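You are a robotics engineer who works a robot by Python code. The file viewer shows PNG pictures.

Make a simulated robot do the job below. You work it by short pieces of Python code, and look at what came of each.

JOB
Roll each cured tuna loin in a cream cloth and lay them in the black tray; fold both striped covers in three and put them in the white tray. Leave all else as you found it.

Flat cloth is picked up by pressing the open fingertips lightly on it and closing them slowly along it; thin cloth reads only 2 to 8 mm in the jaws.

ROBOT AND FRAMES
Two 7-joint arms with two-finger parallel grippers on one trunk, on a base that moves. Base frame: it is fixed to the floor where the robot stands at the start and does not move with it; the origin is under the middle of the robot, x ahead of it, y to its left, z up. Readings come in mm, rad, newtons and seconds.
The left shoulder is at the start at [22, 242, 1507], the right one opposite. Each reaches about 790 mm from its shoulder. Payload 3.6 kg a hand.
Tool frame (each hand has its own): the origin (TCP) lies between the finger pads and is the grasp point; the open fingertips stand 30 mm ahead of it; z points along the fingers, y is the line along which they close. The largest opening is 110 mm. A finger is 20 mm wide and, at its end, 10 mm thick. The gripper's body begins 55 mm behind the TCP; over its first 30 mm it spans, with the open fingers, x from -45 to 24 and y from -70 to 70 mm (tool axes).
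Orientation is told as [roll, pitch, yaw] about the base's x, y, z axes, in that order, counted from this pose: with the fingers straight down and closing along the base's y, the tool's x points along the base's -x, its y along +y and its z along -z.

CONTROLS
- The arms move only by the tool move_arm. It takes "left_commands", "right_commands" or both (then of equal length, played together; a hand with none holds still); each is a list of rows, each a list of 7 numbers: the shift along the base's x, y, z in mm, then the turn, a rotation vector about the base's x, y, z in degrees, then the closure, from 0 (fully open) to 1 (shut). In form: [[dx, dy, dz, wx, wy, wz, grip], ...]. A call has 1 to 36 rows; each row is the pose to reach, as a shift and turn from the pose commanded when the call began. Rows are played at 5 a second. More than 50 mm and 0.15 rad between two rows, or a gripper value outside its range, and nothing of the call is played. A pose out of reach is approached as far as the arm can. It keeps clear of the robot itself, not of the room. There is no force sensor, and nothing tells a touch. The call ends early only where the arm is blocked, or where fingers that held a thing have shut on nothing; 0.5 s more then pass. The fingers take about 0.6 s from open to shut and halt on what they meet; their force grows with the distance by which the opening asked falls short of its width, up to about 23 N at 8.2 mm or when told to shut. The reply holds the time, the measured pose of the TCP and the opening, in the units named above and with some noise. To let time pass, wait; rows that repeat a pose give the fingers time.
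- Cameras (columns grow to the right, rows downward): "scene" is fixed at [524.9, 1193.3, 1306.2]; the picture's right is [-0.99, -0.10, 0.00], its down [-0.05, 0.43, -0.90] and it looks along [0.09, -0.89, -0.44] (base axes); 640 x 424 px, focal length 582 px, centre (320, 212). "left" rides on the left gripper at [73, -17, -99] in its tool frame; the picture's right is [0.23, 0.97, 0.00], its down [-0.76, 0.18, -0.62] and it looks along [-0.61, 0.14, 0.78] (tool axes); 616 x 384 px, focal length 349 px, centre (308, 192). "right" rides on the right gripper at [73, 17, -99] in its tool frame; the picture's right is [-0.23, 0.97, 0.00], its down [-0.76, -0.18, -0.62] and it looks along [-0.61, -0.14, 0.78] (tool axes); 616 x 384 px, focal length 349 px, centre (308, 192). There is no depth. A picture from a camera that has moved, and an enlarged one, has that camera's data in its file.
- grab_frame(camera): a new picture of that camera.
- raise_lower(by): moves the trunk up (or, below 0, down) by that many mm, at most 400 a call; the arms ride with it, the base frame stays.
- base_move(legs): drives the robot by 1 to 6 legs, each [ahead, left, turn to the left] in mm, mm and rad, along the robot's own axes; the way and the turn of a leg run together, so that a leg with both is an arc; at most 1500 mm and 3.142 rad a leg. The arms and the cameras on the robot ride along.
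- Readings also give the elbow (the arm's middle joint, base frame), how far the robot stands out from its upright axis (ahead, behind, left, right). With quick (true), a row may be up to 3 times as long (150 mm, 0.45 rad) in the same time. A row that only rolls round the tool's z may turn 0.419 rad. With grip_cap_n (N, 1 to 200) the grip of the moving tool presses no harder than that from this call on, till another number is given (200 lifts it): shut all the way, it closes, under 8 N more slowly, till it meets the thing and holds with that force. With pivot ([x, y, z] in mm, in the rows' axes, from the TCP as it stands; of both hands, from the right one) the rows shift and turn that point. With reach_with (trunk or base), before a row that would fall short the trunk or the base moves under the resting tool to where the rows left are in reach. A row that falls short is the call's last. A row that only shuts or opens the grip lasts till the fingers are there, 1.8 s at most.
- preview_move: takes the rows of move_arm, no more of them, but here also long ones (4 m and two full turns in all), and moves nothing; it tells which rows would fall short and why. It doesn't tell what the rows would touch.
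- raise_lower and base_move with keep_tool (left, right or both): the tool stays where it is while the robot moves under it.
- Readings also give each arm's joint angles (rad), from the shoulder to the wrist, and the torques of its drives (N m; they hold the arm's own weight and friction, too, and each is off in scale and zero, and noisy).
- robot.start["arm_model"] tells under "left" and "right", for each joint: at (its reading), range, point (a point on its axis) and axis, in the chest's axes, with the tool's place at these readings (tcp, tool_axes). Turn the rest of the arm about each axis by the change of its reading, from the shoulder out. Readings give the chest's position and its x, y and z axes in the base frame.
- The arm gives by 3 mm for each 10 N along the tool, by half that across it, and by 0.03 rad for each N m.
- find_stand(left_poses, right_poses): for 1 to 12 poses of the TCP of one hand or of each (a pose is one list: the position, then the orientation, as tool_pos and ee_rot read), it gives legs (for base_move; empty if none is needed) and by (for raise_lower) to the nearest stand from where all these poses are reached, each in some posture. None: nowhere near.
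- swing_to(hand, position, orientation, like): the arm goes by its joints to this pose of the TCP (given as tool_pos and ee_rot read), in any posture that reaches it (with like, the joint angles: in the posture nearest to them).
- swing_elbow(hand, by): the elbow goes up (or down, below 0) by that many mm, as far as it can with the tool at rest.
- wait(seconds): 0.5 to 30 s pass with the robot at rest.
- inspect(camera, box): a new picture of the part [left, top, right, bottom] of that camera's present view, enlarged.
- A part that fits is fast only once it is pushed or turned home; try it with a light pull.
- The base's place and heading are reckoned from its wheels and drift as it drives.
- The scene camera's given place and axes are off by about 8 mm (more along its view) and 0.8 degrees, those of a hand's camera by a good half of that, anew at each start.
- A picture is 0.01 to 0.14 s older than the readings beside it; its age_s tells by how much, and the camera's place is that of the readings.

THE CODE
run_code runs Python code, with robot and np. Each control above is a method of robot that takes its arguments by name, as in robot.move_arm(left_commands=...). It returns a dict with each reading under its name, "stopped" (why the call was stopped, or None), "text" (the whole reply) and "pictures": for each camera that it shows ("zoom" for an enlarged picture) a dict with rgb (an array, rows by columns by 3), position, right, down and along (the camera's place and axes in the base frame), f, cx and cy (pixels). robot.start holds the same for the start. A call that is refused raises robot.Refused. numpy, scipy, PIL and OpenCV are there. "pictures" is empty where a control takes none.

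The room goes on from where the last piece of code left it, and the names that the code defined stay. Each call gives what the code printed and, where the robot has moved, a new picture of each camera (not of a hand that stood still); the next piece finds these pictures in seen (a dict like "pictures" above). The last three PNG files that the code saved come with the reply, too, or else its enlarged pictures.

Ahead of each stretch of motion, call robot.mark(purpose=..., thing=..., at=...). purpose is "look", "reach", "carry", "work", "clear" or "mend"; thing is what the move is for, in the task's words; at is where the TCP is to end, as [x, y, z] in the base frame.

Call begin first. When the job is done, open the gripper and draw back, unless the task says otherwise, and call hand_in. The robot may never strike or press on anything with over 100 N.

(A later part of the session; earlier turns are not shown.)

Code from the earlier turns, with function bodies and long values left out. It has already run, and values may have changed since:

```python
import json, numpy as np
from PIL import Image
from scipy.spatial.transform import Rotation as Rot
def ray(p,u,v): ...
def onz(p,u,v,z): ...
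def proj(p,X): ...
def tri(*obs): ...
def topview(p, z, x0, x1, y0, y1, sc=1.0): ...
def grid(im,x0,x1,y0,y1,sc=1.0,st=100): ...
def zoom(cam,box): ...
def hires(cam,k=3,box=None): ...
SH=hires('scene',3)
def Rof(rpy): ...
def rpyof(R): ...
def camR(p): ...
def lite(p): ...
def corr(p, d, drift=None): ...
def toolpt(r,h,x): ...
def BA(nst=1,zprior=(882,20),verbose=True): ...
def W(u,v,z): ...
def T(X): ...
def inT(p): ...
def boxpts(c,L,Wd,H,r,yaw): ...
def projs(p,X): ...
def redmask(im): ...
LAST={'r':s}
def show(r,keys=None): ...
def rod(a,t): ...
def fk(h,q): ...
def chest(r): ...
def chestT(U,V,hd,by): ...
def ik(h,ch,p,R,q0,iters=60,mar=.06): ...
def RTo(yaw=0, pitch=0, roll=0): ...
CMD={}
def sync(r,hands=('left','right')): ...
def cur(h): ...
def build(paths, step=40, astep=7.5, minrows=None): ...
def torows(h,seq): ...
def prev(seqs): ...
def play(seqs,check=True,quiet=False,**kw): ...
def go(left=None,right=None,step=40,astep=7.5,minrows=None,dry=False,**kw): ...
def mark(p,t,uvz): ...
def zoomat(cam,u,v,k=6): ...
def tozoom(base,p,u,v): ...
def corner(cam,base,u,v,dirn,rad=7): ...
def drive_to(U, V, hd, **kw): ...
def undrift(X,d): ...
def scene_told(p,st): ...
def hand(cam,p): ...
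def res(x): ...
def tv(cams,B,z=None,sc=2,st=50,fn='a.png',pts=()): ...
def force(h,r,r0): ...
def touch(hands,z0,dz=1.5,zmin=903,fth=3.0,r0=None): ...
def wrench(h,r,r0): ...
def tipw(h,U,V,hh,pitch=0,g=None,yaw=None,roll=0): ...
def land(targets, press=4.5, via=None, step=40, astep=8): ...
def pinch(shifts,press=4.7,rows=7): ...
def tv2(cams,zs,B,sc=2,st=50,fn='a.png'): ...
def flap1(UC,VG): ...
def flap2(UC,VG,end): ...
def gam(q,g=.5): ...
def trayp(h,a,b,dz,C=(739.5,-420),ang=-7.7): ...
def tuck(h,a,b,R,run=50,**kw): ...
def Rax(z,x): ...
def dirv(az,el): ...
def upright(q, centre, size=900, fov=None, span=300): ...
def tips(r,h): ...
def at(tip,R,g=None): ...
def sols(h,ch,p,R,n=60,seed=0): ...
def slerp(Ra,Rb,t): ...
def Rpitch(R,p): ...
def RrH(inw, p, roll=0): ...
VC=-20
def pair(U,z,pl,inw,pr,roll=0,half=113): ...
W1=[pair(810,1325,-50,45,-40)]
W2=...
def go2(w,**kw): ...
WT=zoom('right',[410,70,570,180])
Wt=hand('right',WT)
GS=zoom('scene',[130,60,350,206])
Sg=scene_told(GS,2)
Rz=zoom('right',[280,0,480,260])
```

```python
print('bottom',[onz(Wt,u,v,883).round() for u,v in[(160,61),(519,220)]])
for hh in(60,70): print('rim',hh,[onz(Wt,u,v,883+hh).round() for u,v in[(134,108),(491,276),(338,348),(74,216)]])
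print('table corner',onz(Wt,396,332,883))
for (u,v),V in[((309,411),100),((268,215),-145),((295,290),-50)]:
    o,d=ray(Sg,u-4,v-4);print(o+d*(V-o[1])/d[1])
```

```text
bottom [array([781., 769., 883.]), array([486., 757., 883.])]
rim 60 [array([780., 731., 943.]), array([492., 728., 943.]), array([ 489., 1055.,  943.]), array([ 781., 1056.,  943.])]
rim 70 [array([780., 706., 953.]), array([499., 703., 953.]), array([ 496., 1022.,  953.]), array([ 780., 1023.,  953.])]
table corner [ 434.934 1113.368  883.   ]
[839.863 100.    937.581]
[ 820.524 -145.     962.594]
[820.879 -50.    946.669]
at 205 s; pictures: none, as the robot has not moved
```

```python
def pair(U,z,pl,inw,pr,roll=0,half=115,off=(0,0)): return at((U,VC+half,z),RTo(-90,pl)),at((U+off[0],VC-half,z+4+off[1]),RrH(inw,pr,roll))
Wp=[pair(792,1277,-45,45,-36,off=(0,-12)),pair(737,1236,-38,43,-30,off=(3,-12)),pair(660,1180,-24,40,-18,off=(5,-11)),pair(590,1130,-10,38,-8,off=(6,-10)),pair(535,1078,0,35,0,off=(6,-10)),pair(525,1000,0,35,0,off=(2,-12))]
mark('work','green striped cover',Wp[-1][0][0])
r=go2(Wp,step=24,astep=7)
GS=zoom('scene',[200,110,480,296]);Sg=scene_told(GS,2);Image.fromarray(gam(GS,.8)['rgb']).resize((1280,848),Image.LANCZOS).save('a.png')
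```

```text
NOT PLAYED: right hand would fall short: row 11, 12, 13, 14, 15, 16, 17, 18, 19, 20 (row 11: joint 5, 6 at its end (1 is at the shoulder); short by 16.0 mm and 0.035 rad; another posture of the arm reaches the last pose; with reach_with the robot looks for a place from which the rows are in reach)
Traceback (most recent call last):
  File "code85", line 5, in <module>
    r=go2(Wp,step=24,astep=7)
  File "code82", line 2, in go2
    def go2(w,**kw): return go(left=[a for a,b in w],right=[b for a,b in w],**kw)
                            ~~^^^^^^^^^^^^^^^^^^^^^^^^^^^^^^^^^^^^^^^^^^^^^^^^^^^
  File "code13", line 58, in go
    return play(seqs,**kw)
  File "code13", line 45, in play
    if 'every row is in reach' not in t: print('NOT PLAYED:',t);raise Exception('out of reach')
                                                                ^^^^^^^^^^^^^^^^^^^^^^^^^^^^^^^
Exception: out of reach
at 205 s; pictures: scene
```

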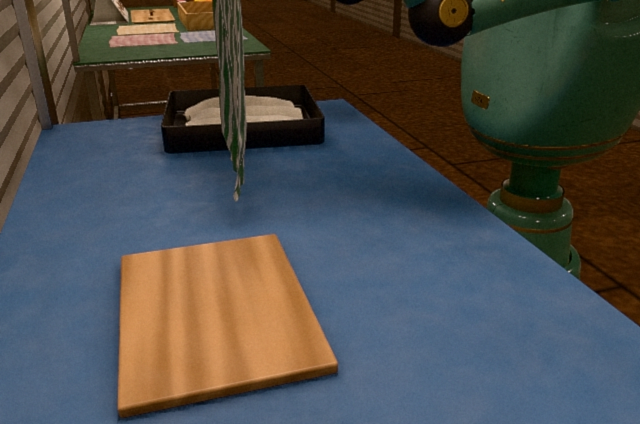

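```python
def laypath(inw,pr,pl):
    return [pair(792,1277,-48,inw[0],pr[0],off=(0,-12)),pair(737,1236,pl[0],inw[1],pr[1],off=(3,-12)),pair(660,1180,pl[1],inw[2],pr[2],off=(5,-11)),pair(590,1130,pl[2],inw[3],pr[3],off=(6,-10)),pair(535,1078,pl[3],inw[4],pr[4],off=(6,-10)),pair(525,1000,pl[4],inw[5],pr[5],off=(2,-12))]
for inw,pr,pl in [([48,50,52,52,50,42],[-40,-38,-32,-24,-15,-8],[-40,-28,-16,-8,-4]),([48,52,58,60,58,45],[-40,-36,-28,-18,-8,0],[-40,-28,-16,-8,-4]),([45,45,45,45,45,38],[-40,-40,-36,-30,-22,-12],[-42,-32,-22,-12,-6])]:
    w=laypath(inw,pr,pl);sq=build({'left':[a for a,b in w],'right':[b for a,b in w]},24,7);print(len(sq['left']),prev(sq)[:500])
```

```text
22 every row is in reach
22 right hand would fall short: row 12, 13, 14, 15, 16, 17, 18, 19, 20 (row 12: joint 5, 6 at its end (1 is at the shoulder); short by 21.0 mm and 0.052 rad; another posture of the arm reaches the last pose; with reach_with the robot looks for a place from which the rows are in reach)
22 every row is in reach
at 205 s; pictures: scene
```

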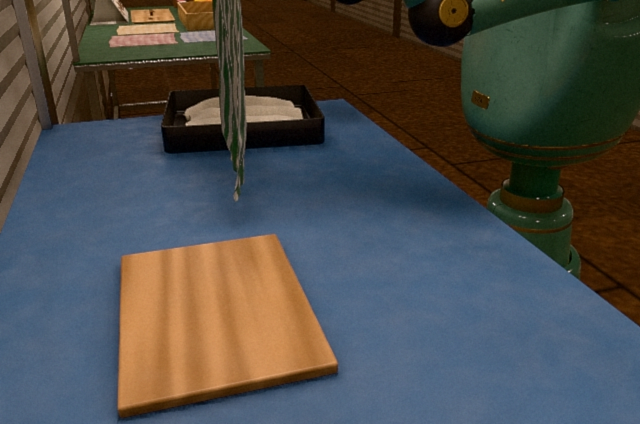

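```python
Wp=laypath([45,45,45,45,45,38],[-40,-40,-36,-30,-22,-12],[-42,-32,-22,-12,-6])
r=go2(Wp,step=24,astep=7)
GS=zoom('scene',[200,110,480,296]);Sg=scene_told(GS,2);Image.fromarray(gam(GS,.8)['rgb']).resize((1280,848),Image.LANCZOS).save('a.png')
tv2([scene_told(hires('scene',2,(180,100,520,290)),2)],[883],(440,880,-220,180),sc=2,fn='b.png')
```

```text
t 212.0 stopped None
l: UVz[520.0, 94.3, 1030.6] rpyT[5.8, 0.4, -89.9] w1.9 elb[480.0, 382.0, 1200.0] q[1.27, 0.79, -1.44, 2.4, 1.89, -2.07, 0.72]
r: UVz[522.1, -154.3, 1015.0] rpyT[-15.0, -37.0, 99.1] w1.9 elb[272.0, -277.0, 972.0] q[0.08, -0.06, -0.1, 2.38, 2.62, 2.74, 0.8]
base UV [196. -59.] hd -0.023 chest [ 226.  -56. 1285.] trunk [-398.0, 365.0]
at 212 s; pictures: scene, right, left, a.png, b.png
```

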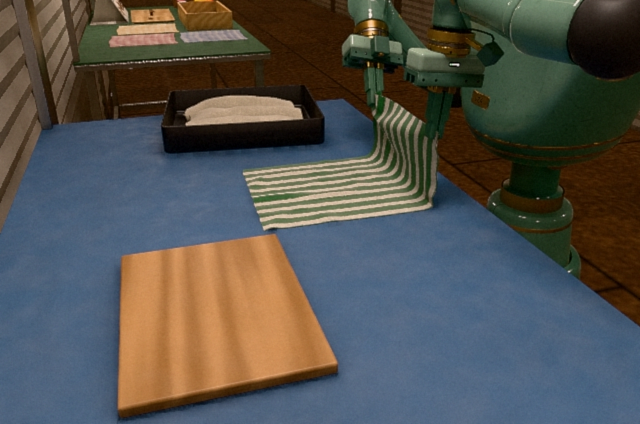

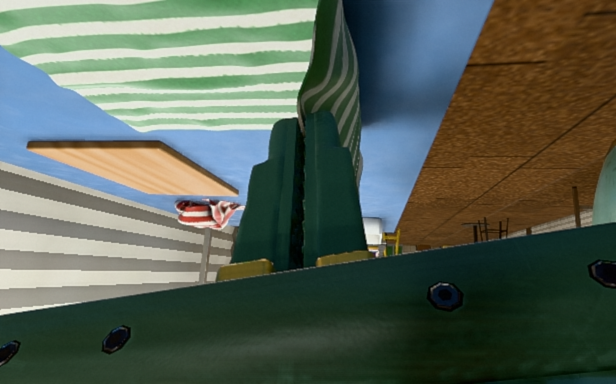

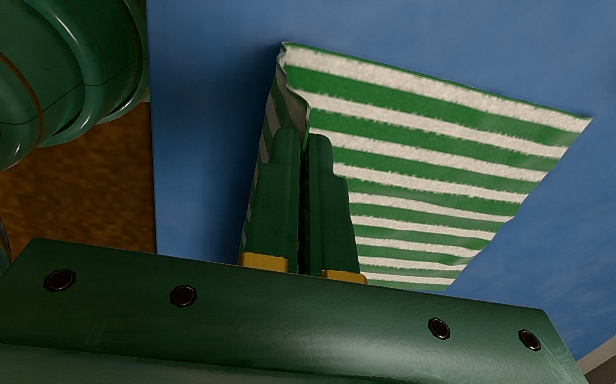

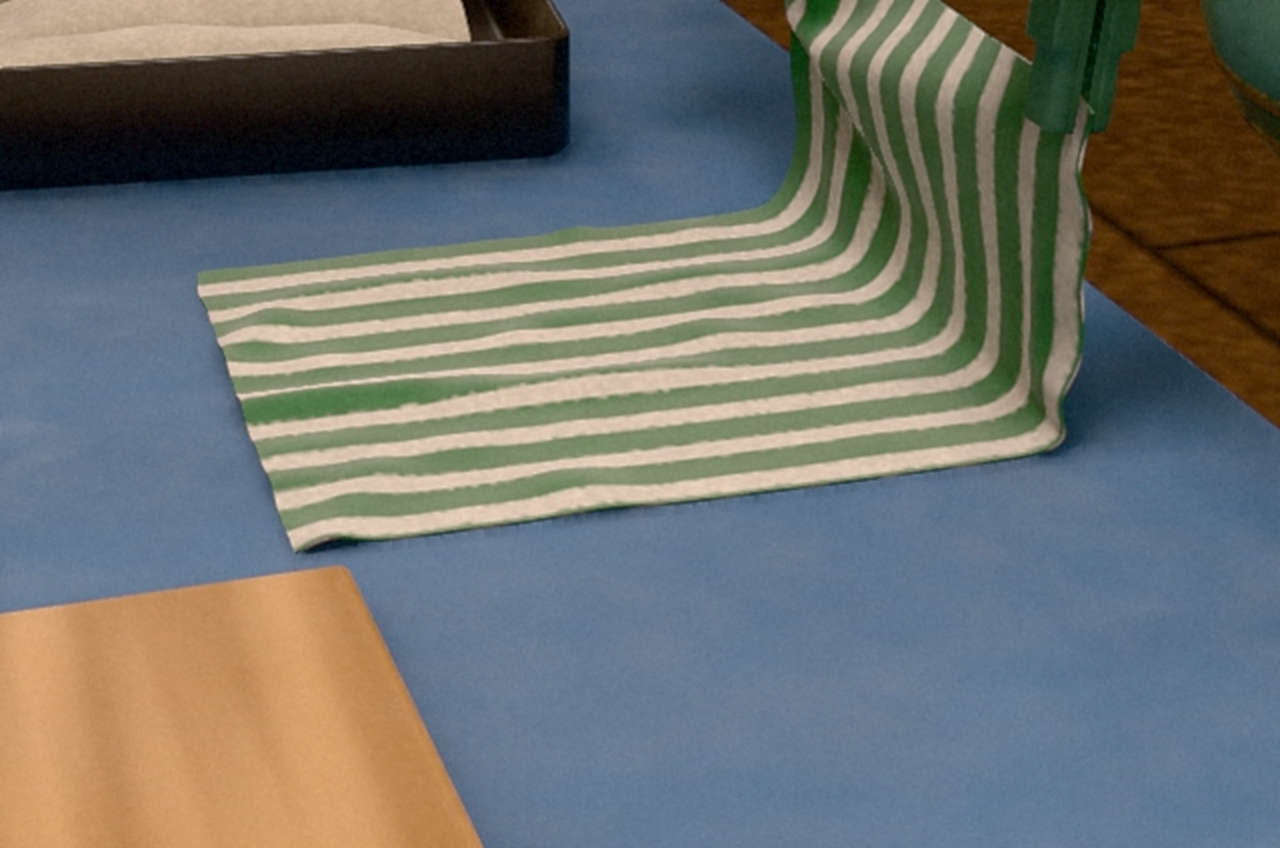

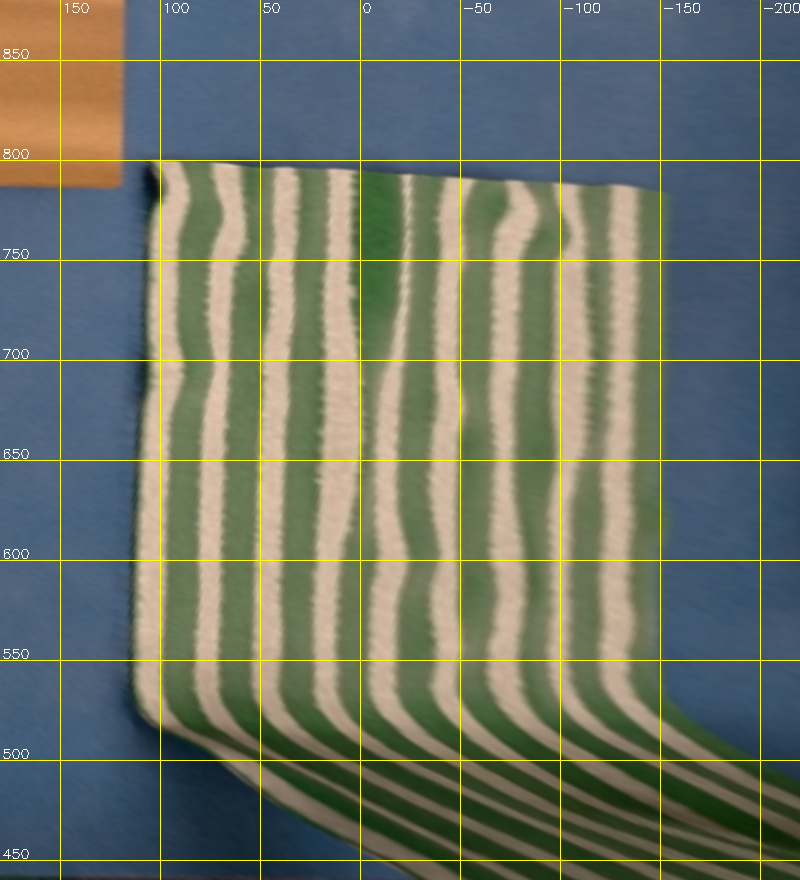

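```python
r9=LAST['r']
Z2=zoom('scene',[345,80,465,160]);Image.fromarray(gam(Z2,.7)['rgb']).resize((1280,848),Image.LANCZOS).save('a.png')
q=scene_told(Z2,2)
for h in('left','right'): print(h,[(k,(proj(q,X)*2).round().tolist()) for k,X in tips(r9,h)])
LHh=hand('left',hires('left',2,(250,20,616,300)));RHh=hand('right',hires('right',2,(0,0,380,150)))
tv2([LHh,RHh],[881,885],(480,840,-200,150),sc=1.7,fn='b.png')
```

```text
left [((-10, -1), [910.0, 569.0]), ((10, -1), [974.0, 609.0]), ((-10, 1), [898.0, 569.0]), ((10, 1), [962.0, 609.0])]
right [((-10, -1), [332.0, 232.0]), ((10, -1), [284.0, 277.0]), ((-10, 1), [342.0, 233.0]), ((10, 1), [293.0, 278.0])]
at 212 s; pictures: a.png, b.png
```

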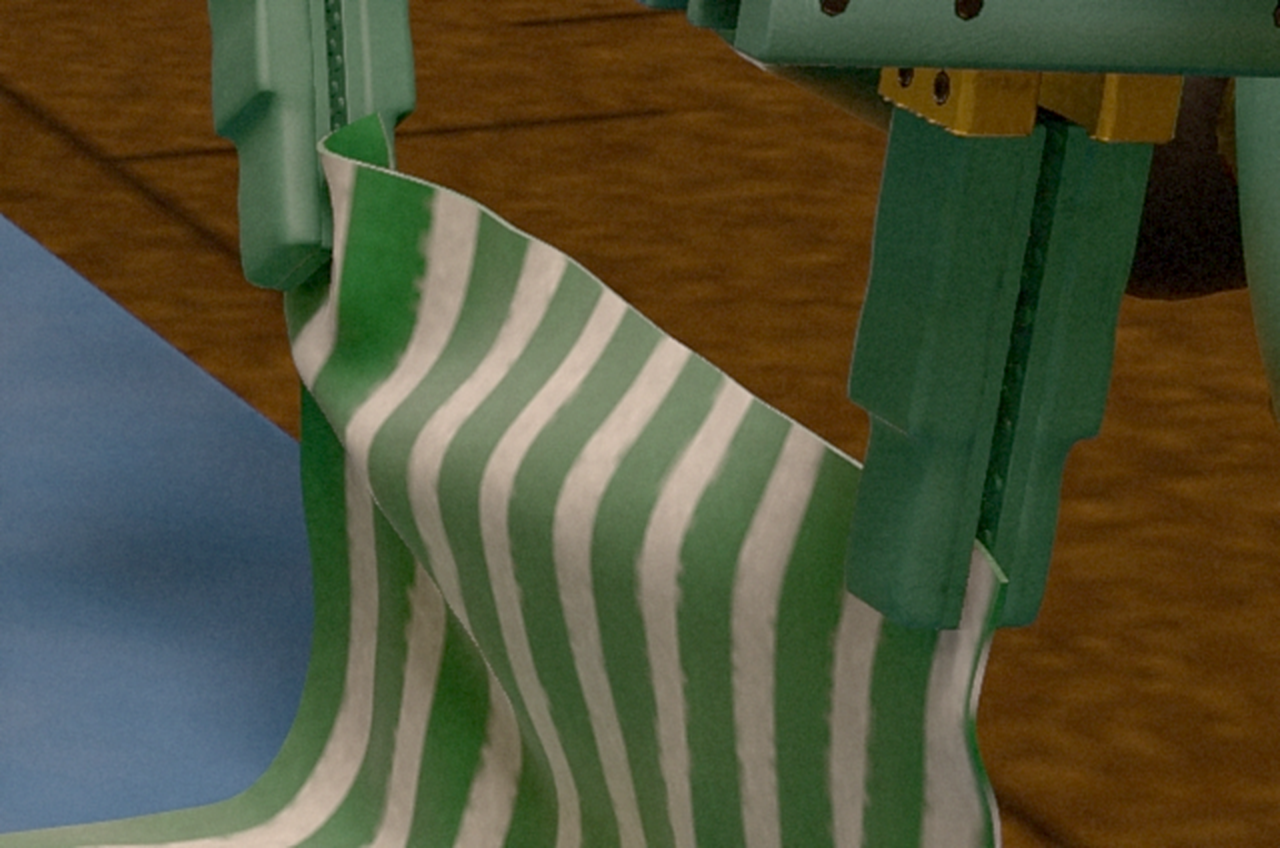

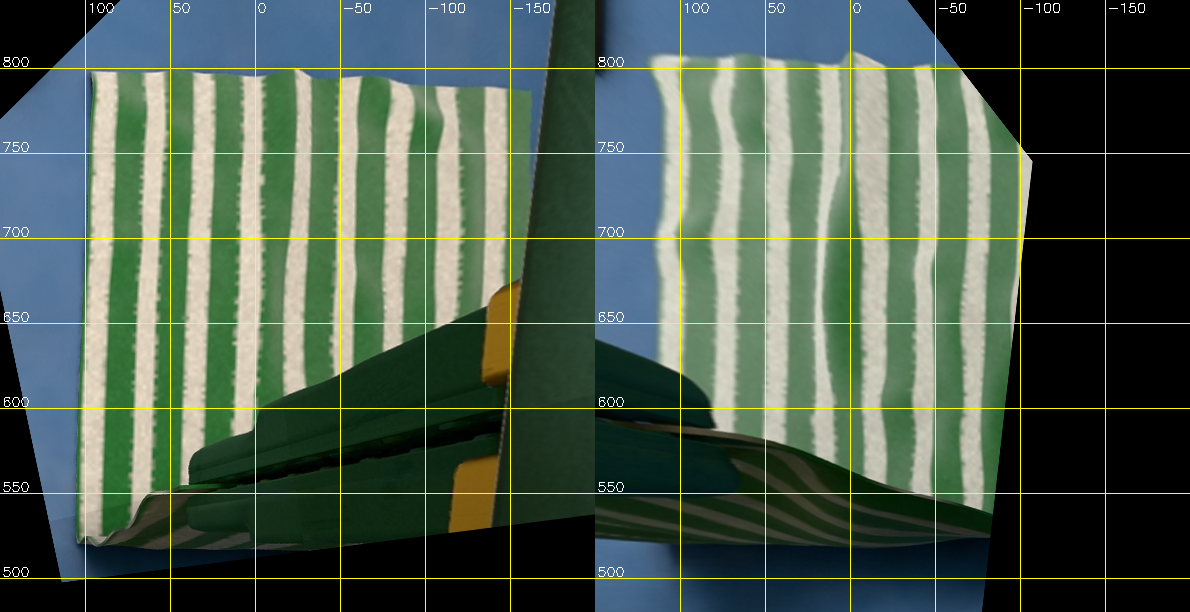

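```python
def lr(Ul,Vl,Hl,pl,Ur,Vr,Hr,inw,pr,roll,gl=None,gr=None): return at((Ul,Vl,880.5+Hl),RTo(-90,pl),gl),at((Ur,Vr,884+Hr),RrH(inw,pr,roll),gr)
Wf=[lr(560,93,108,4,553,-141,96,38,-8,22),lr(600,91,80,15,586,-146,70,38,-4,48),lr(627,89,44,25,607,-148,40,38,0,70),lr(638,88,15,32,615,-149,17,38,2,84)]
mark('work','green striped cover',Wf[-1][0][0])
r=go2(Wf,step=20,astep=7.5)
GS=zoom('scene',[220,110,460,270]);Image.fromarray(gam(GS,.8)['rgb']).resize((1280,848),Image.LANCZOS).save('a.png')
```

```text
t 215.5 stopped None
l: UVz[650.6, 87.3, 921.3] rpyT[-31.8, -0.1, -90.3] w1.9 elb[526.0, 256.0, 1152.0] q[1.18, 0.34, -1.4, 1.06, 2.35, -2.23, -0.04]
r: UVz[617.1, -168.8, 929.8] rpyT[35.6, -1.2, 5.0] w1.9 elb[350.0, -262.0, 992.0] q[0.34, -0.13, 0.03, 1.74, 2.58, 2.64, 2.16]
base UV [196. -59.] hd -0.023 chest [ 225.  -56. 1284.] trunk [-398.0, 365.0]
at 215 s; pictures: scene, right, left, a.png
```

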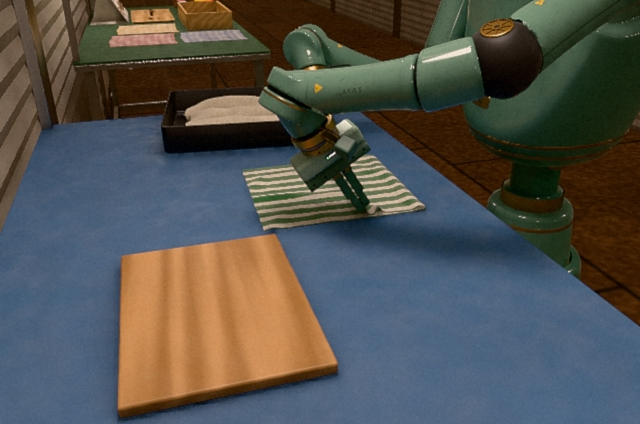

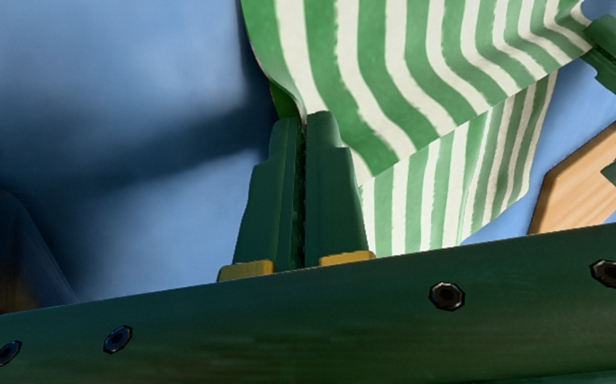

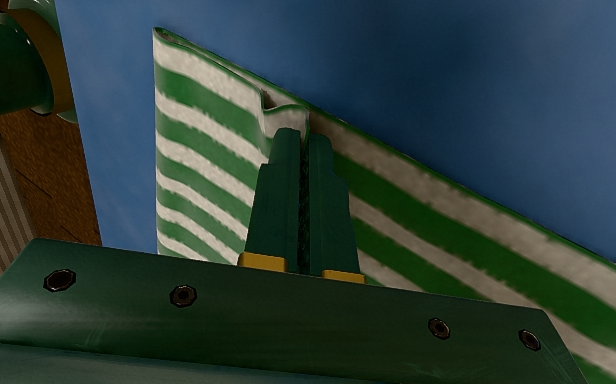

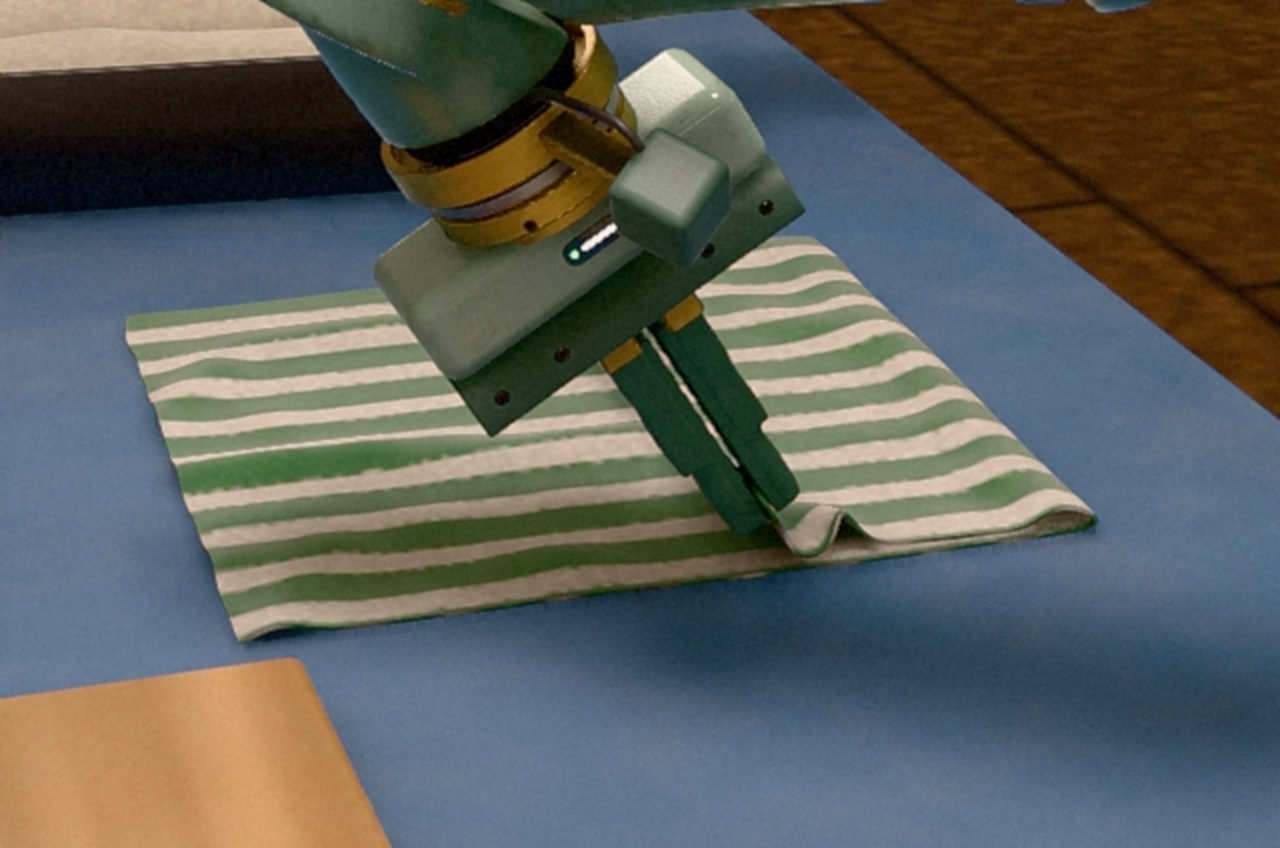

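```python
Ln=hand('left',robot.grab_frame(camera='left')['pictures']['left']);Rn=hand('right',robot.grab_frame(camera='right')['pictures']['right'])
tv2([Ln,Rn],[884,888],(480,840,-200,150),sc=1.7,fn='b.png')
```

```text
at 215 s; pictures: b.png
```

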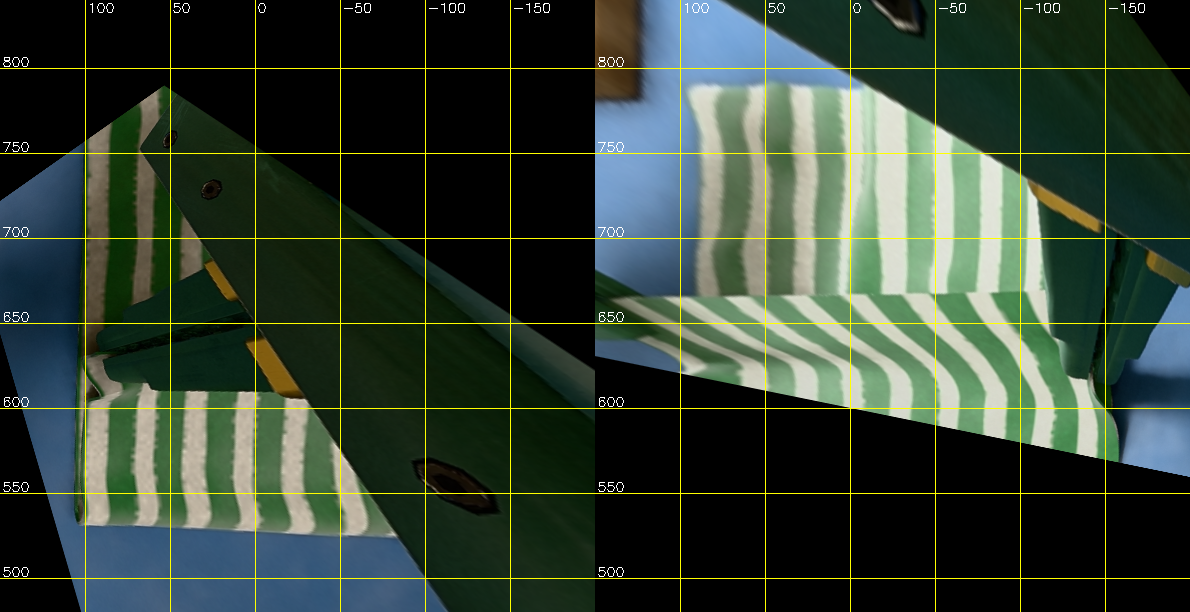

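```python
r=go2([lr(653,88,13,32,627,-149,15,38,2,84)],step=8,quiet=True)
Rl_,Rr_=CMD['left'][1],CMD['right'][1]
mark('clear','green striped cover',(720,70,990))
pl,pr=cur('left'),cur('right')
nl=np.array([np.cos(np.radians(32)),0,-np.sin(np.radians(32))]);nr=np.array([0,.79,.62])
r=go(left=[(pl+[4,0,3],None,16),(pl+[30,0,22],RTo(-90,22),24),((730,62,990),RTo(-90),38)],
     right=[(pr+nr*7,None,16),(pr+nr*7+[5,-16,24],None,24),((720,-125,995),RTo(90),38)],step=[10,16,35],astep=8.2)
Ln=hand('left',robot.grab_frame(camera='left')['pictures']['left']);Rn=hand('right',robot.grab_frame(camera='right')['pictures']['right'])
tv2([Ln,Rn],[881,885],(480,840,-200,150),sc=1.7,fn='b.png')
GS=zoom('scene',[220,110,460,270]);Image.fromarray(gam(GS,.8)['rgb']).save('a.png')
```

```text
t 220.7 stopped None
l: UVz[728.1, 61.9, 990.5] rpyT[-0.1, 0.4, -90.0] w37.8 elb[534.0, 275.0, 1182.0] q[1.27, 0.4, -1.31, 1.36, 1.86, -1.97, 0.0]
r: UVz[719.0, -124.7, 994.6] rpyT[0.0, -0.2, 89.6] w37.8 elb[491.0, -282.0, 1097.0] q[0.93, -0.01, -0.65, 1.27, 2.6, 2.58, 1.18]
base UV [196. -59.] hd -0.023 chest [ 227.  -56. 1284.] trunk [-398.0, 365.0]
at 221 s; pictures: scene, right, left, b.png, a.png
```

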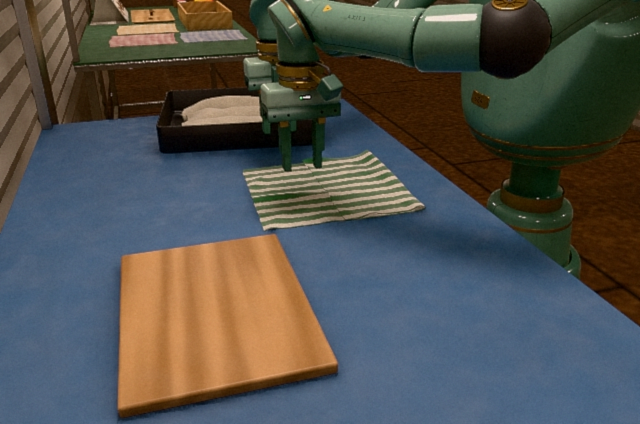

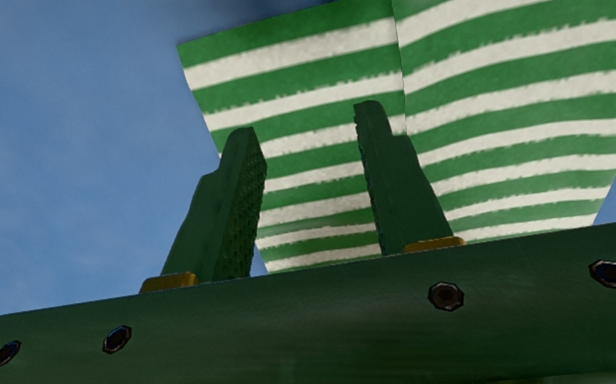

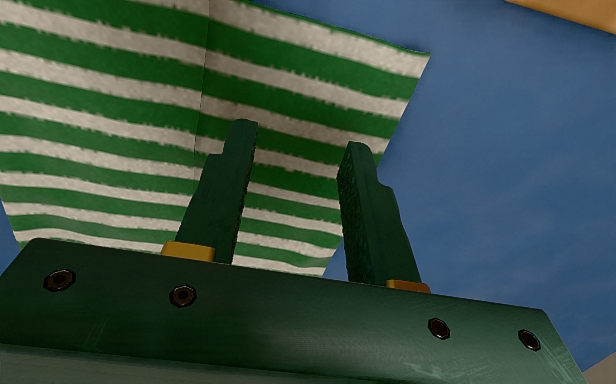

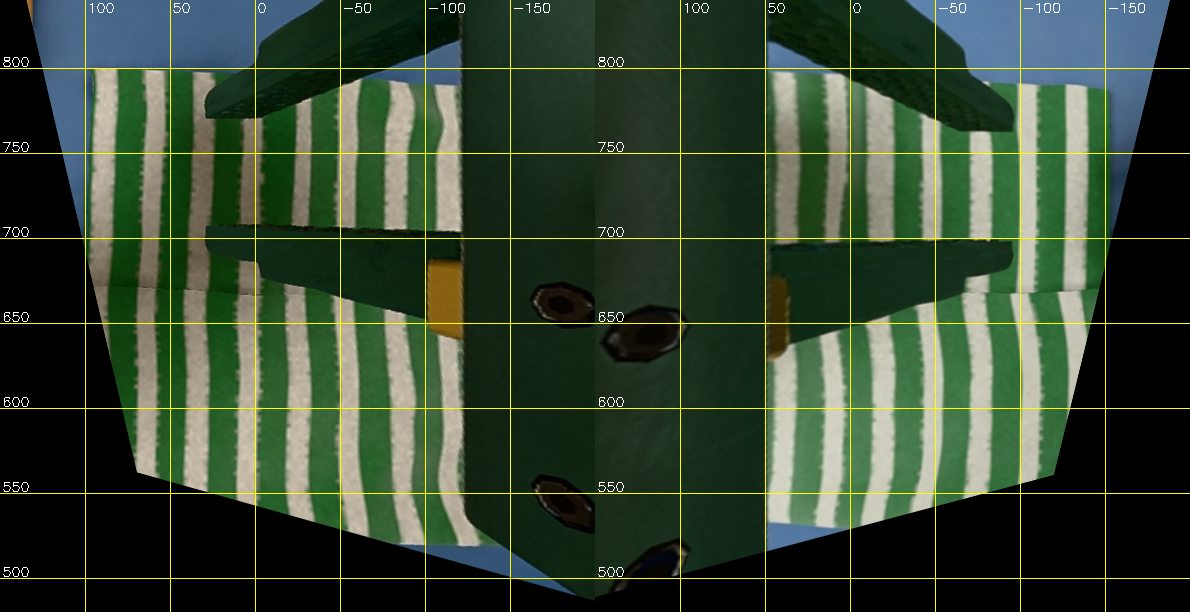

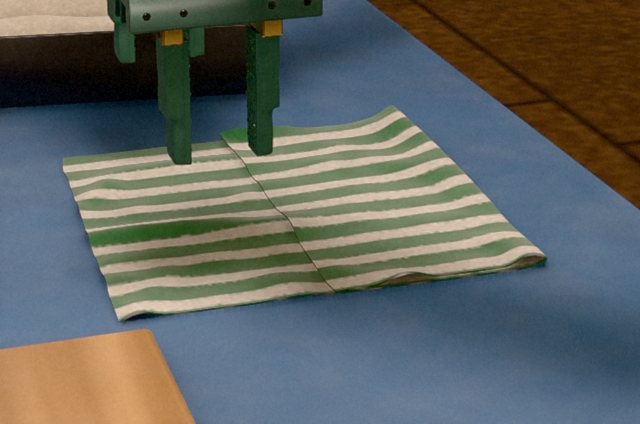

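```python
Z=zoom('scene',[140,70,350,209]);q=scene_told(Z,2);Image.fromarray(gam(Z,.6)['rgb']).resize((1280,848),Image.LANCZOS).save('a.png')
q0=scene_told(SH,2)
print([proj(q,onz(q0,u,v,942))*2 for u,v in[(482,380),(975,352),(916,254),(509,273)]])
```

```text
[array([126.101, 345.913]), array([1127.674,  289.029]), array([1007.81 ,   89.933]), array([180.954, 128.534])]
at 221 s; pictures: a.png
```

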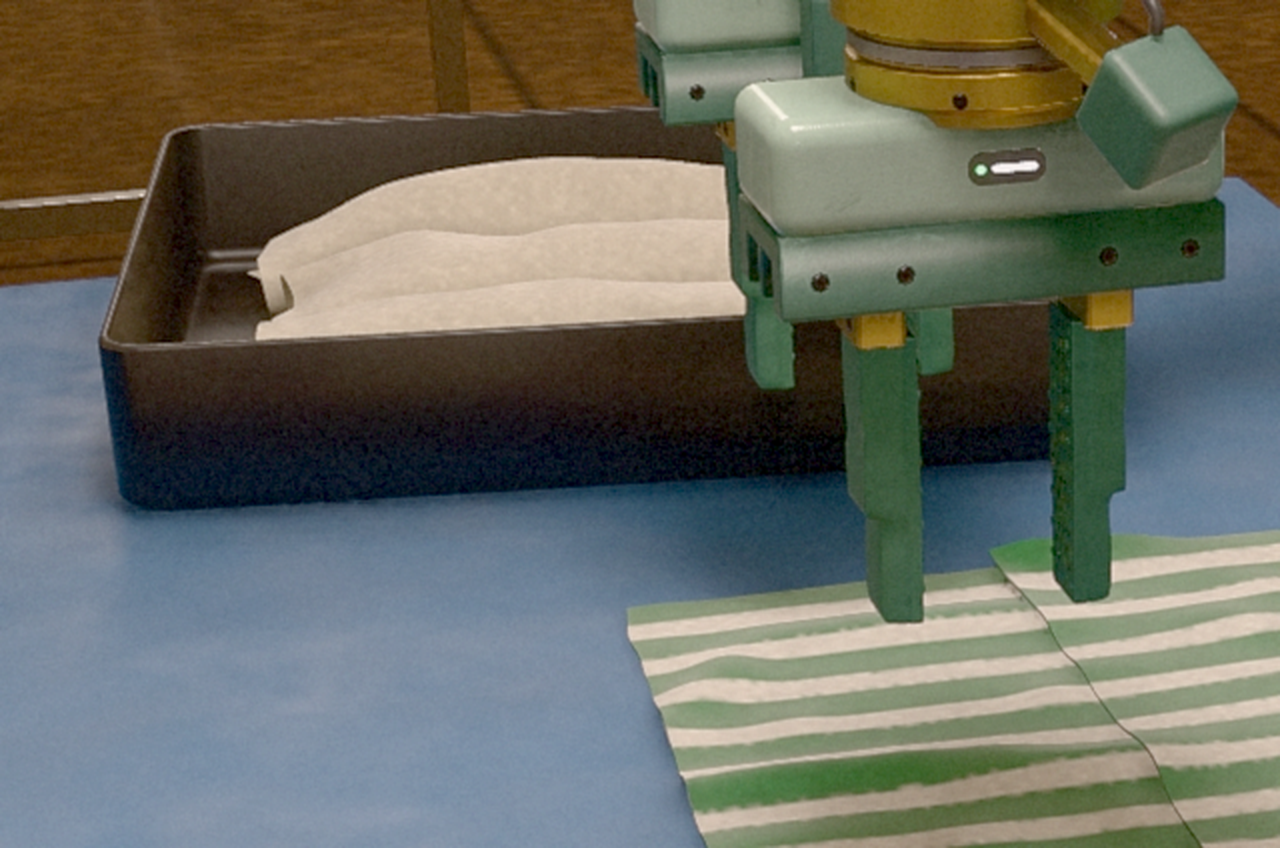

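```python
Z=zoom('scene',[230,130,440,250]);q=scene_told(Z,2)
B=(500,820,-190,130)
Image.fromarray(grid(topview(q,884,*B,sc=2.6),*B,sc=2.6,st=25)).save('a.png')
```

```text
at 221 s; pictures: a.png
```

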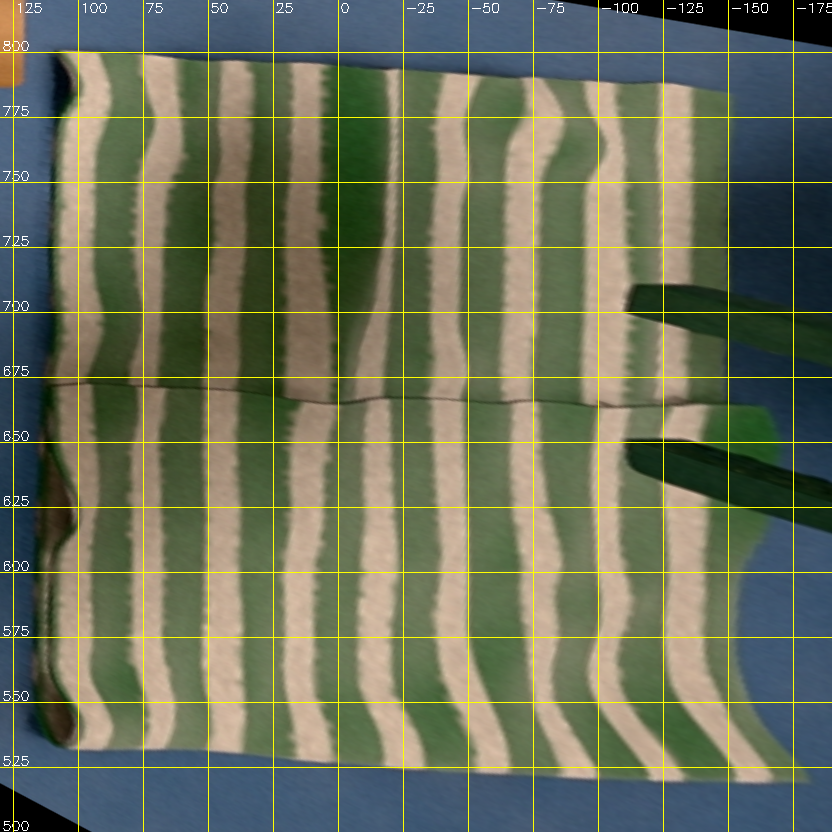

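```python
sync(LAST['r'])
ZC={'left':909.8,'right':914.2}
mark('reach','green striped cover',(775,58,910))
r=land({'left':(775,58,RTo(-90,-.2),38),'right':(766,-112,RTo(90,-.2),38)})
mark('work','green striped cover',(759,58,910))
r=pinch({'left':(-17,0),'right':(-17,0)})
```

```text
t 222.2 stopped None
l: UVz[774.6, 57.8, 909.2] rpyT[0.2, 0.0, -90.1] w37.8 elb[534.0, 211.0, 1152.0] q[1.18, 0.19, -1.26, 0.86, 1.61, -1.72, -0.39]
r: UVz[766.5, -112.4, 913.9] rpyT[-0.3, 0.0, 90.1] w37.8 elb[496.0, -214.0, 1123.0] q[0.99, -0.27, -0.28, 0.66, 2.57, 1.95, 1.3]
base UV [196. -59.] hd -0.023 chest [ 225.  -57. 1284.] trunk [-398.0, 365.0]
left meas z 909.2 pressed 3.9
right meas z 913.9 pressed 4.2
t 224.3 stopped None
l: UVz[759.2, 57.2, 909.0] rpyT[0.8, 0.0, -89.8] w2.2 elb[529.0, 230.0, 1146.0] q[1.16, 0.26, -1.27, 1.02, 1.61, -1.74, -0.29]
r: UVz[750.6, -111.8, 914.0] rpyT[-0.6, -0.3, 90.2] w5.1 elb[481.0, -221.0, 1097.0] q[0.89, -0.24, -0.34, 0.86, 2.53, 2.08, 1.25]
base UV [196. -59.] hd -0.023 chest [ 225.  -57. 1284.] trunk [-398.0, 365.0]
at 224 s; pictures: scene, right, left
```

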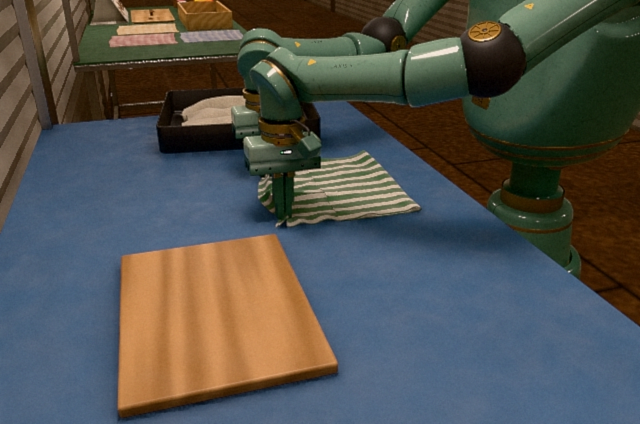

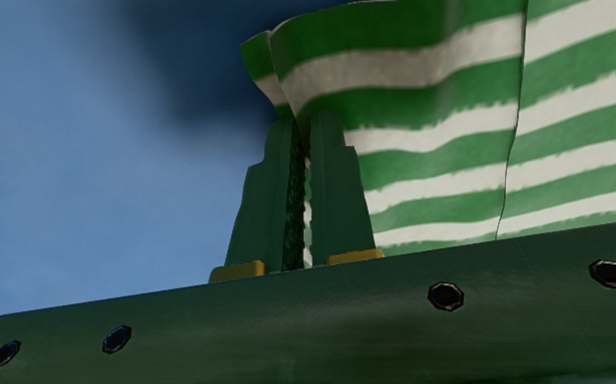

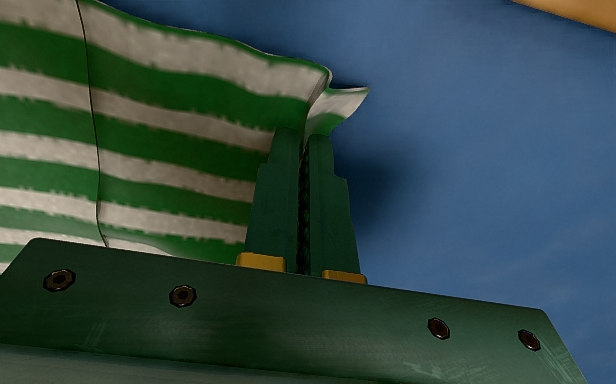

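```python
Ln=hand('left',seen['left']);Rn=hand('right',seen['right'])
print([onz(Ln,u,v,882).round() for u,v in[(80,5),(91,95),(100,235)]],[onz(Rn,u,v,887).round() for u,v in[(527,5),(518,125),(498,238)]])
q=scene_told(seen['scene'],2);print(onz(q,420,208,884),onz(q,365,153,892))
```

```text
[array([679.,  98., 882.]), array([678.,  66., 882.]), array([671., -14., 882.])] [array([ 677., -142.,  887.]), array([ 674., -101.,  887.]), array([675., -40., 887.])]
[542.507 106.762 884.   ] [ 539.677 -143.574  892.   ]
at 224 s; pictures: none, as the robot has not moved
```

```python
UF={'left':678,'right':675};VG={'left':60,'right':-110};FL={'left':81,'right':76}
paths={}
for h in UF:
    f=FL[h];paths[h]=[tipw(h,UF[h]+f*np.cos(np.radians(a))*k,VG[h]+dv,max(10,f*k*np.sin(np.radians(a))),p) for a,k,p,dv in[(25,.98,-3,0),(55,.96,-8,0),(90,.94,-14,1),(125,.93,-18,2),(155,.94,-18,3),(172,.95,-14,3)]]
mark('work','green striped cover',paths['left'][-1][0])
r=go(**paths,step=22,astep=6.5)
GS=zoom('scene',[290,130,450,236]);Image.fromarray(gam(GS,.8)['rgb']).resize((1280,848),Image.LANCZOS).save('a.png')
```

```text
t 228.1 stopped None
l: UVz[594.1, 62.5, 919.9] rpyT[14.3, 0.2, -89.9] w2.2 elb[472.0, 340.0, 1125.0] q[1.0, 0.63, -1.45, 2.03, 1.32, -1.83, 0.41]
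r: UVz[597.7, -107.6, 923.5] rpyT[-14.0, 0.2, 89.9] w2.2 elb[362.0, -295.0, 995.0] q[0.4, 0.04, -0.73, 1.86, 2.3, 2.44, 1.37]
base UV [196. -59.] hd -0.023 chest [ 226.  -57. 1284.] trunk [-398.0, 365.0]
at 228 s; pictures: scene, right, left, a.png
```

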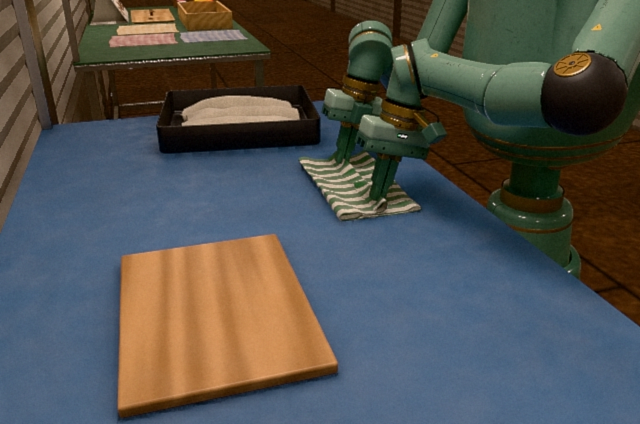

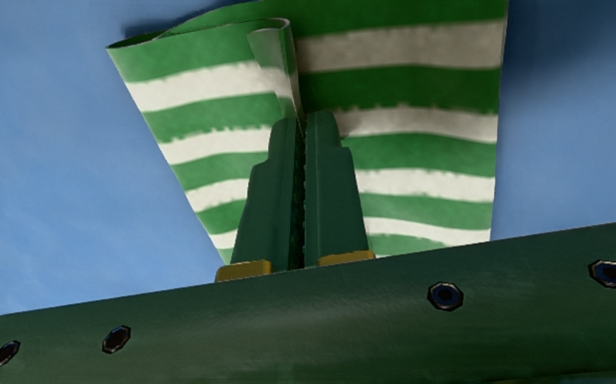

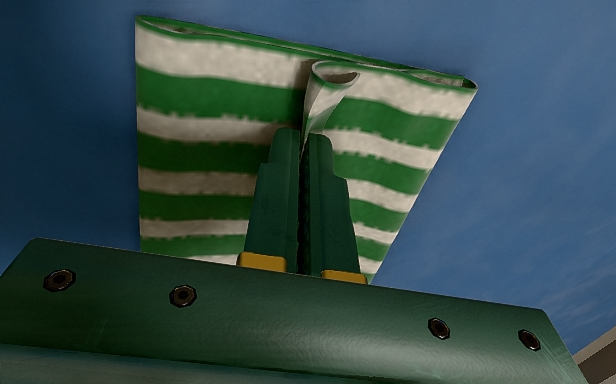

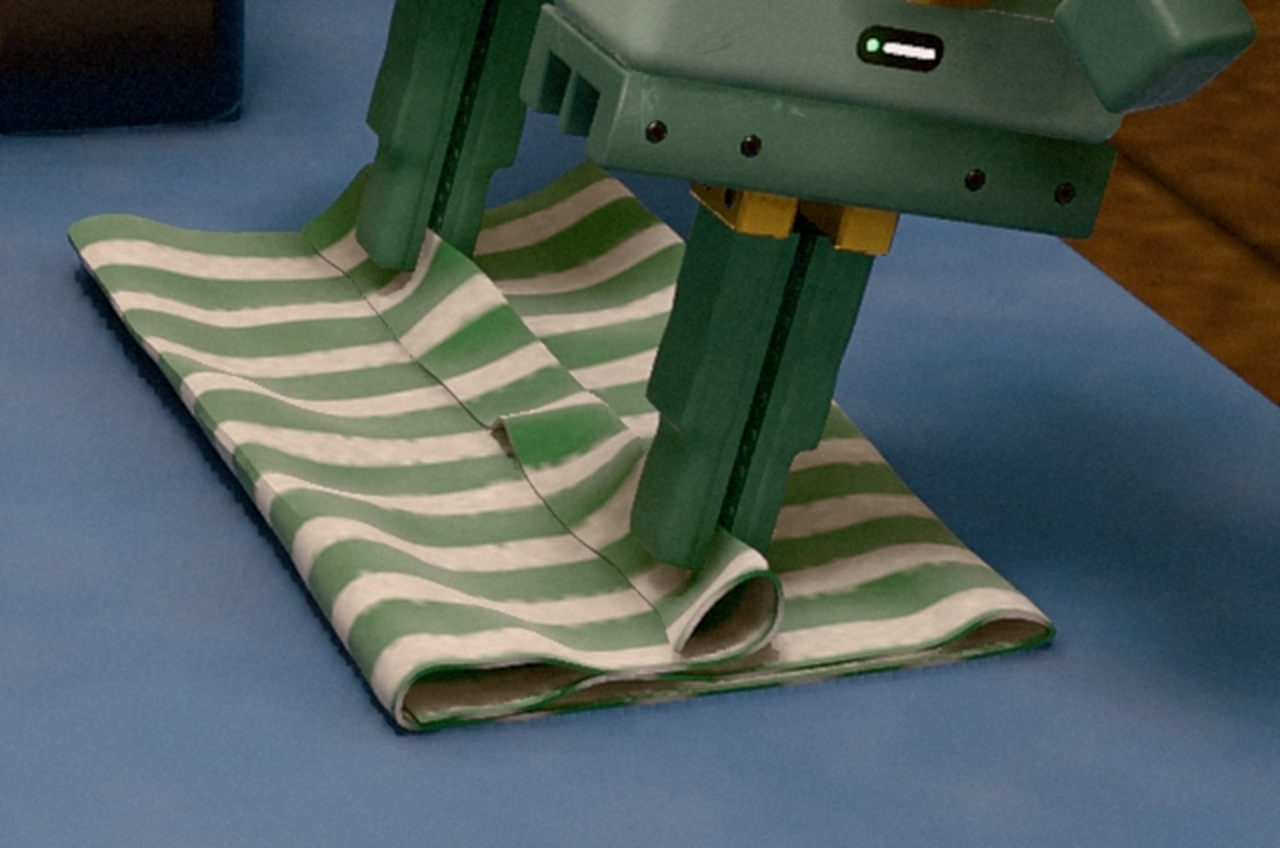

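```python
mark('clear','green striped cover',(560,62,930))
UT={h:T(toolpt(r,h,(0,0,30)))[0] for h in UF};print(UT)
paths={h:[tipw(h,UT[h]-15,VG[h]+3,10.5,0,32),tipw(h,UT[h]-48,VG[h]+3,9,3,34)] for h in UF}
r=go(**paths,step=[6,8],astep=6)
GS=zoom('scene',[290,130,450,236]);Image.fromarray(gam(GS,.8)['rgb']).resize((1280,848),Image.LANCZOS).save('a.png')
```

```text
{'left': np.float64(601.4984086899653), 'right': np.float64(604.9951747262127)}
t 230.0 stopped None
l: UVz[554.9, 62.4, 919.1] rpyT[-3.1, -0.2, -90.0] w32.3 elb[480.0, 338.0, 1135.0] q[1.05, 0.62, -1.46, 1.98, 1.68, -1.87, 0.38]
r: UVz[559.7, -108.4, 922.8] rpyT[3.1, 0.1, 90.0] w32.3 elb[396.0, -317.0, 1012.0] q[0.53, 0.12, -0.82, 1.81, 2.38, 2.83, 1.25]
base UV [196. -59.] hd -0.023 chest [ 226.  -57. 1284.] trunk [-398.0, 365.0]
at 230 s; pictures: scene, right, left, a.png
```

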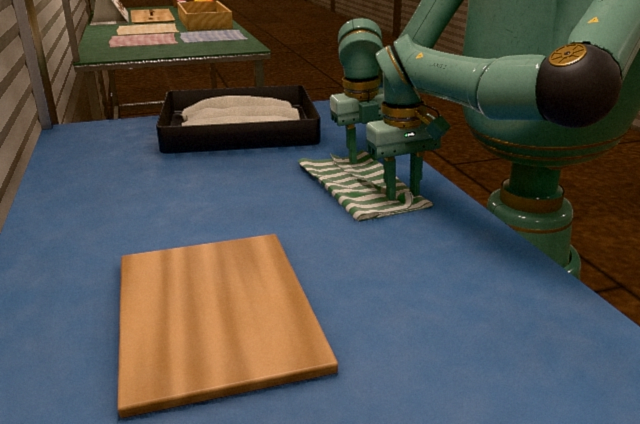

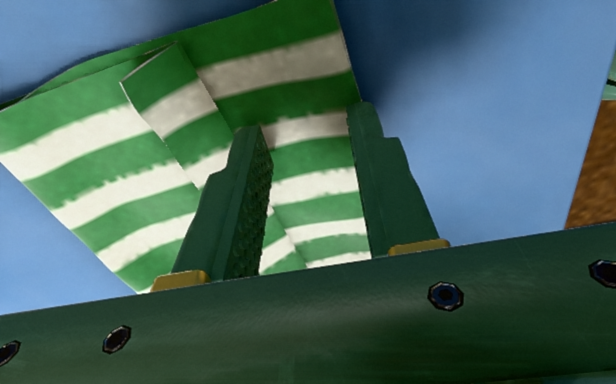

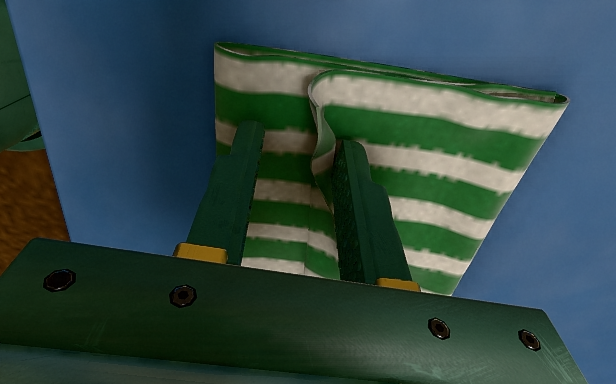

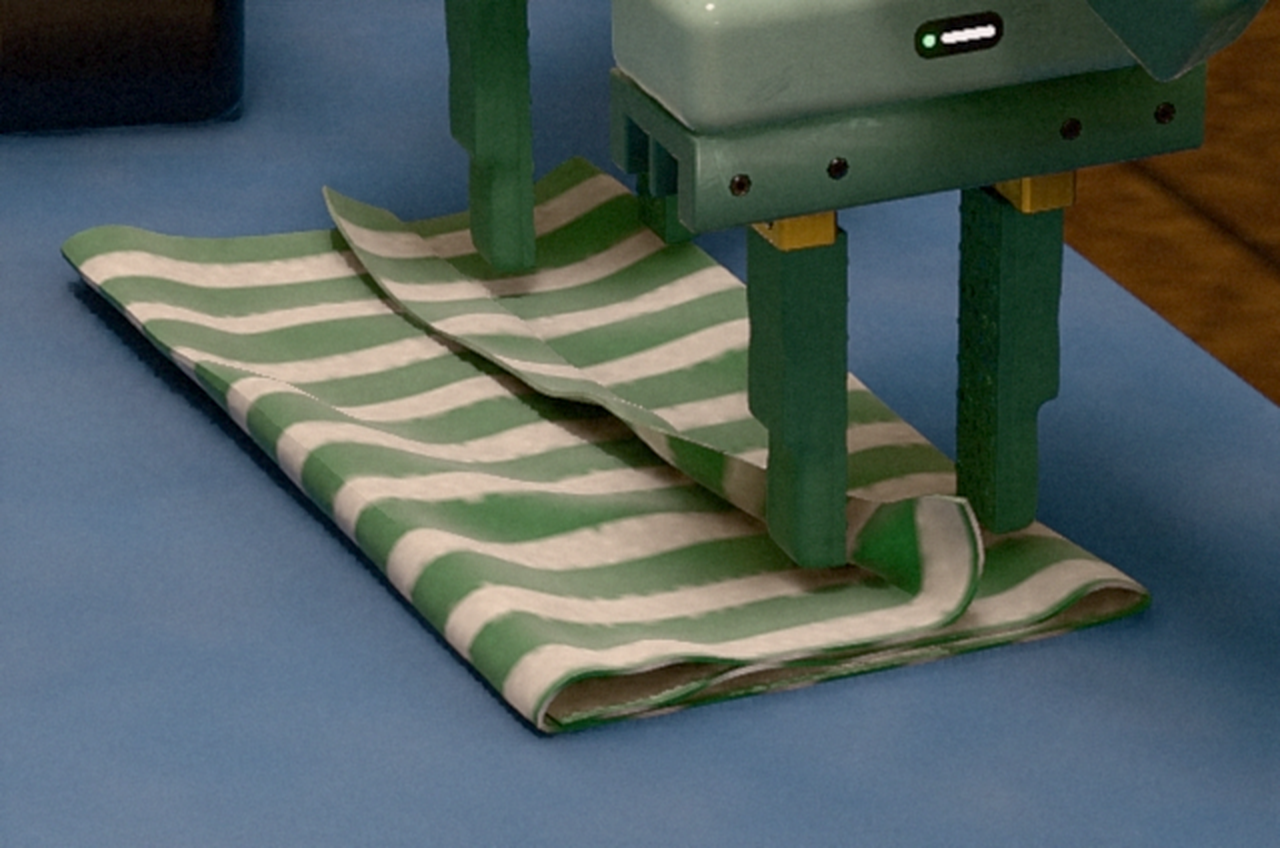

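```python
mark('mend','green striped cover',(525,62,925))
r=go(left=[tipw('left',545,62,15,3,None),tipw('left',520,62,14,0,None)],step=[5,7],astep=6)
GS=zoom('scene',[290,130,450,236]);Image.fromarray(gam(GS,.8)['rgb']).resize((1280,848),Image.LANCZOS).save('a.png')
```

```text
t 232.0 stopped None
l: UVz[519.6, 61.6, 924.2] rpyT[0.1, -0.2, -89.9] w32.3 elb[473.0, 347.0, 1133.0] q[1.03, 0.66, -1.51, 2.14, 1.6, -1.9, 0.53]
r: UVz[559.4, -108.2, 922.9] rpyT[3.2, 0.1, 90.0] w32.3 elb[396.0, -317.0, 1012.0] q[0.53, 0.12, -0.82, 1.81, 2.38, 2.83, 1.25]
base UV [196. -59.] hd -0.023 chest [ 226.  -56. 1284.] trunk [-398.0, 365.0]
at 232 s; pictures: scene, left, a.png
```

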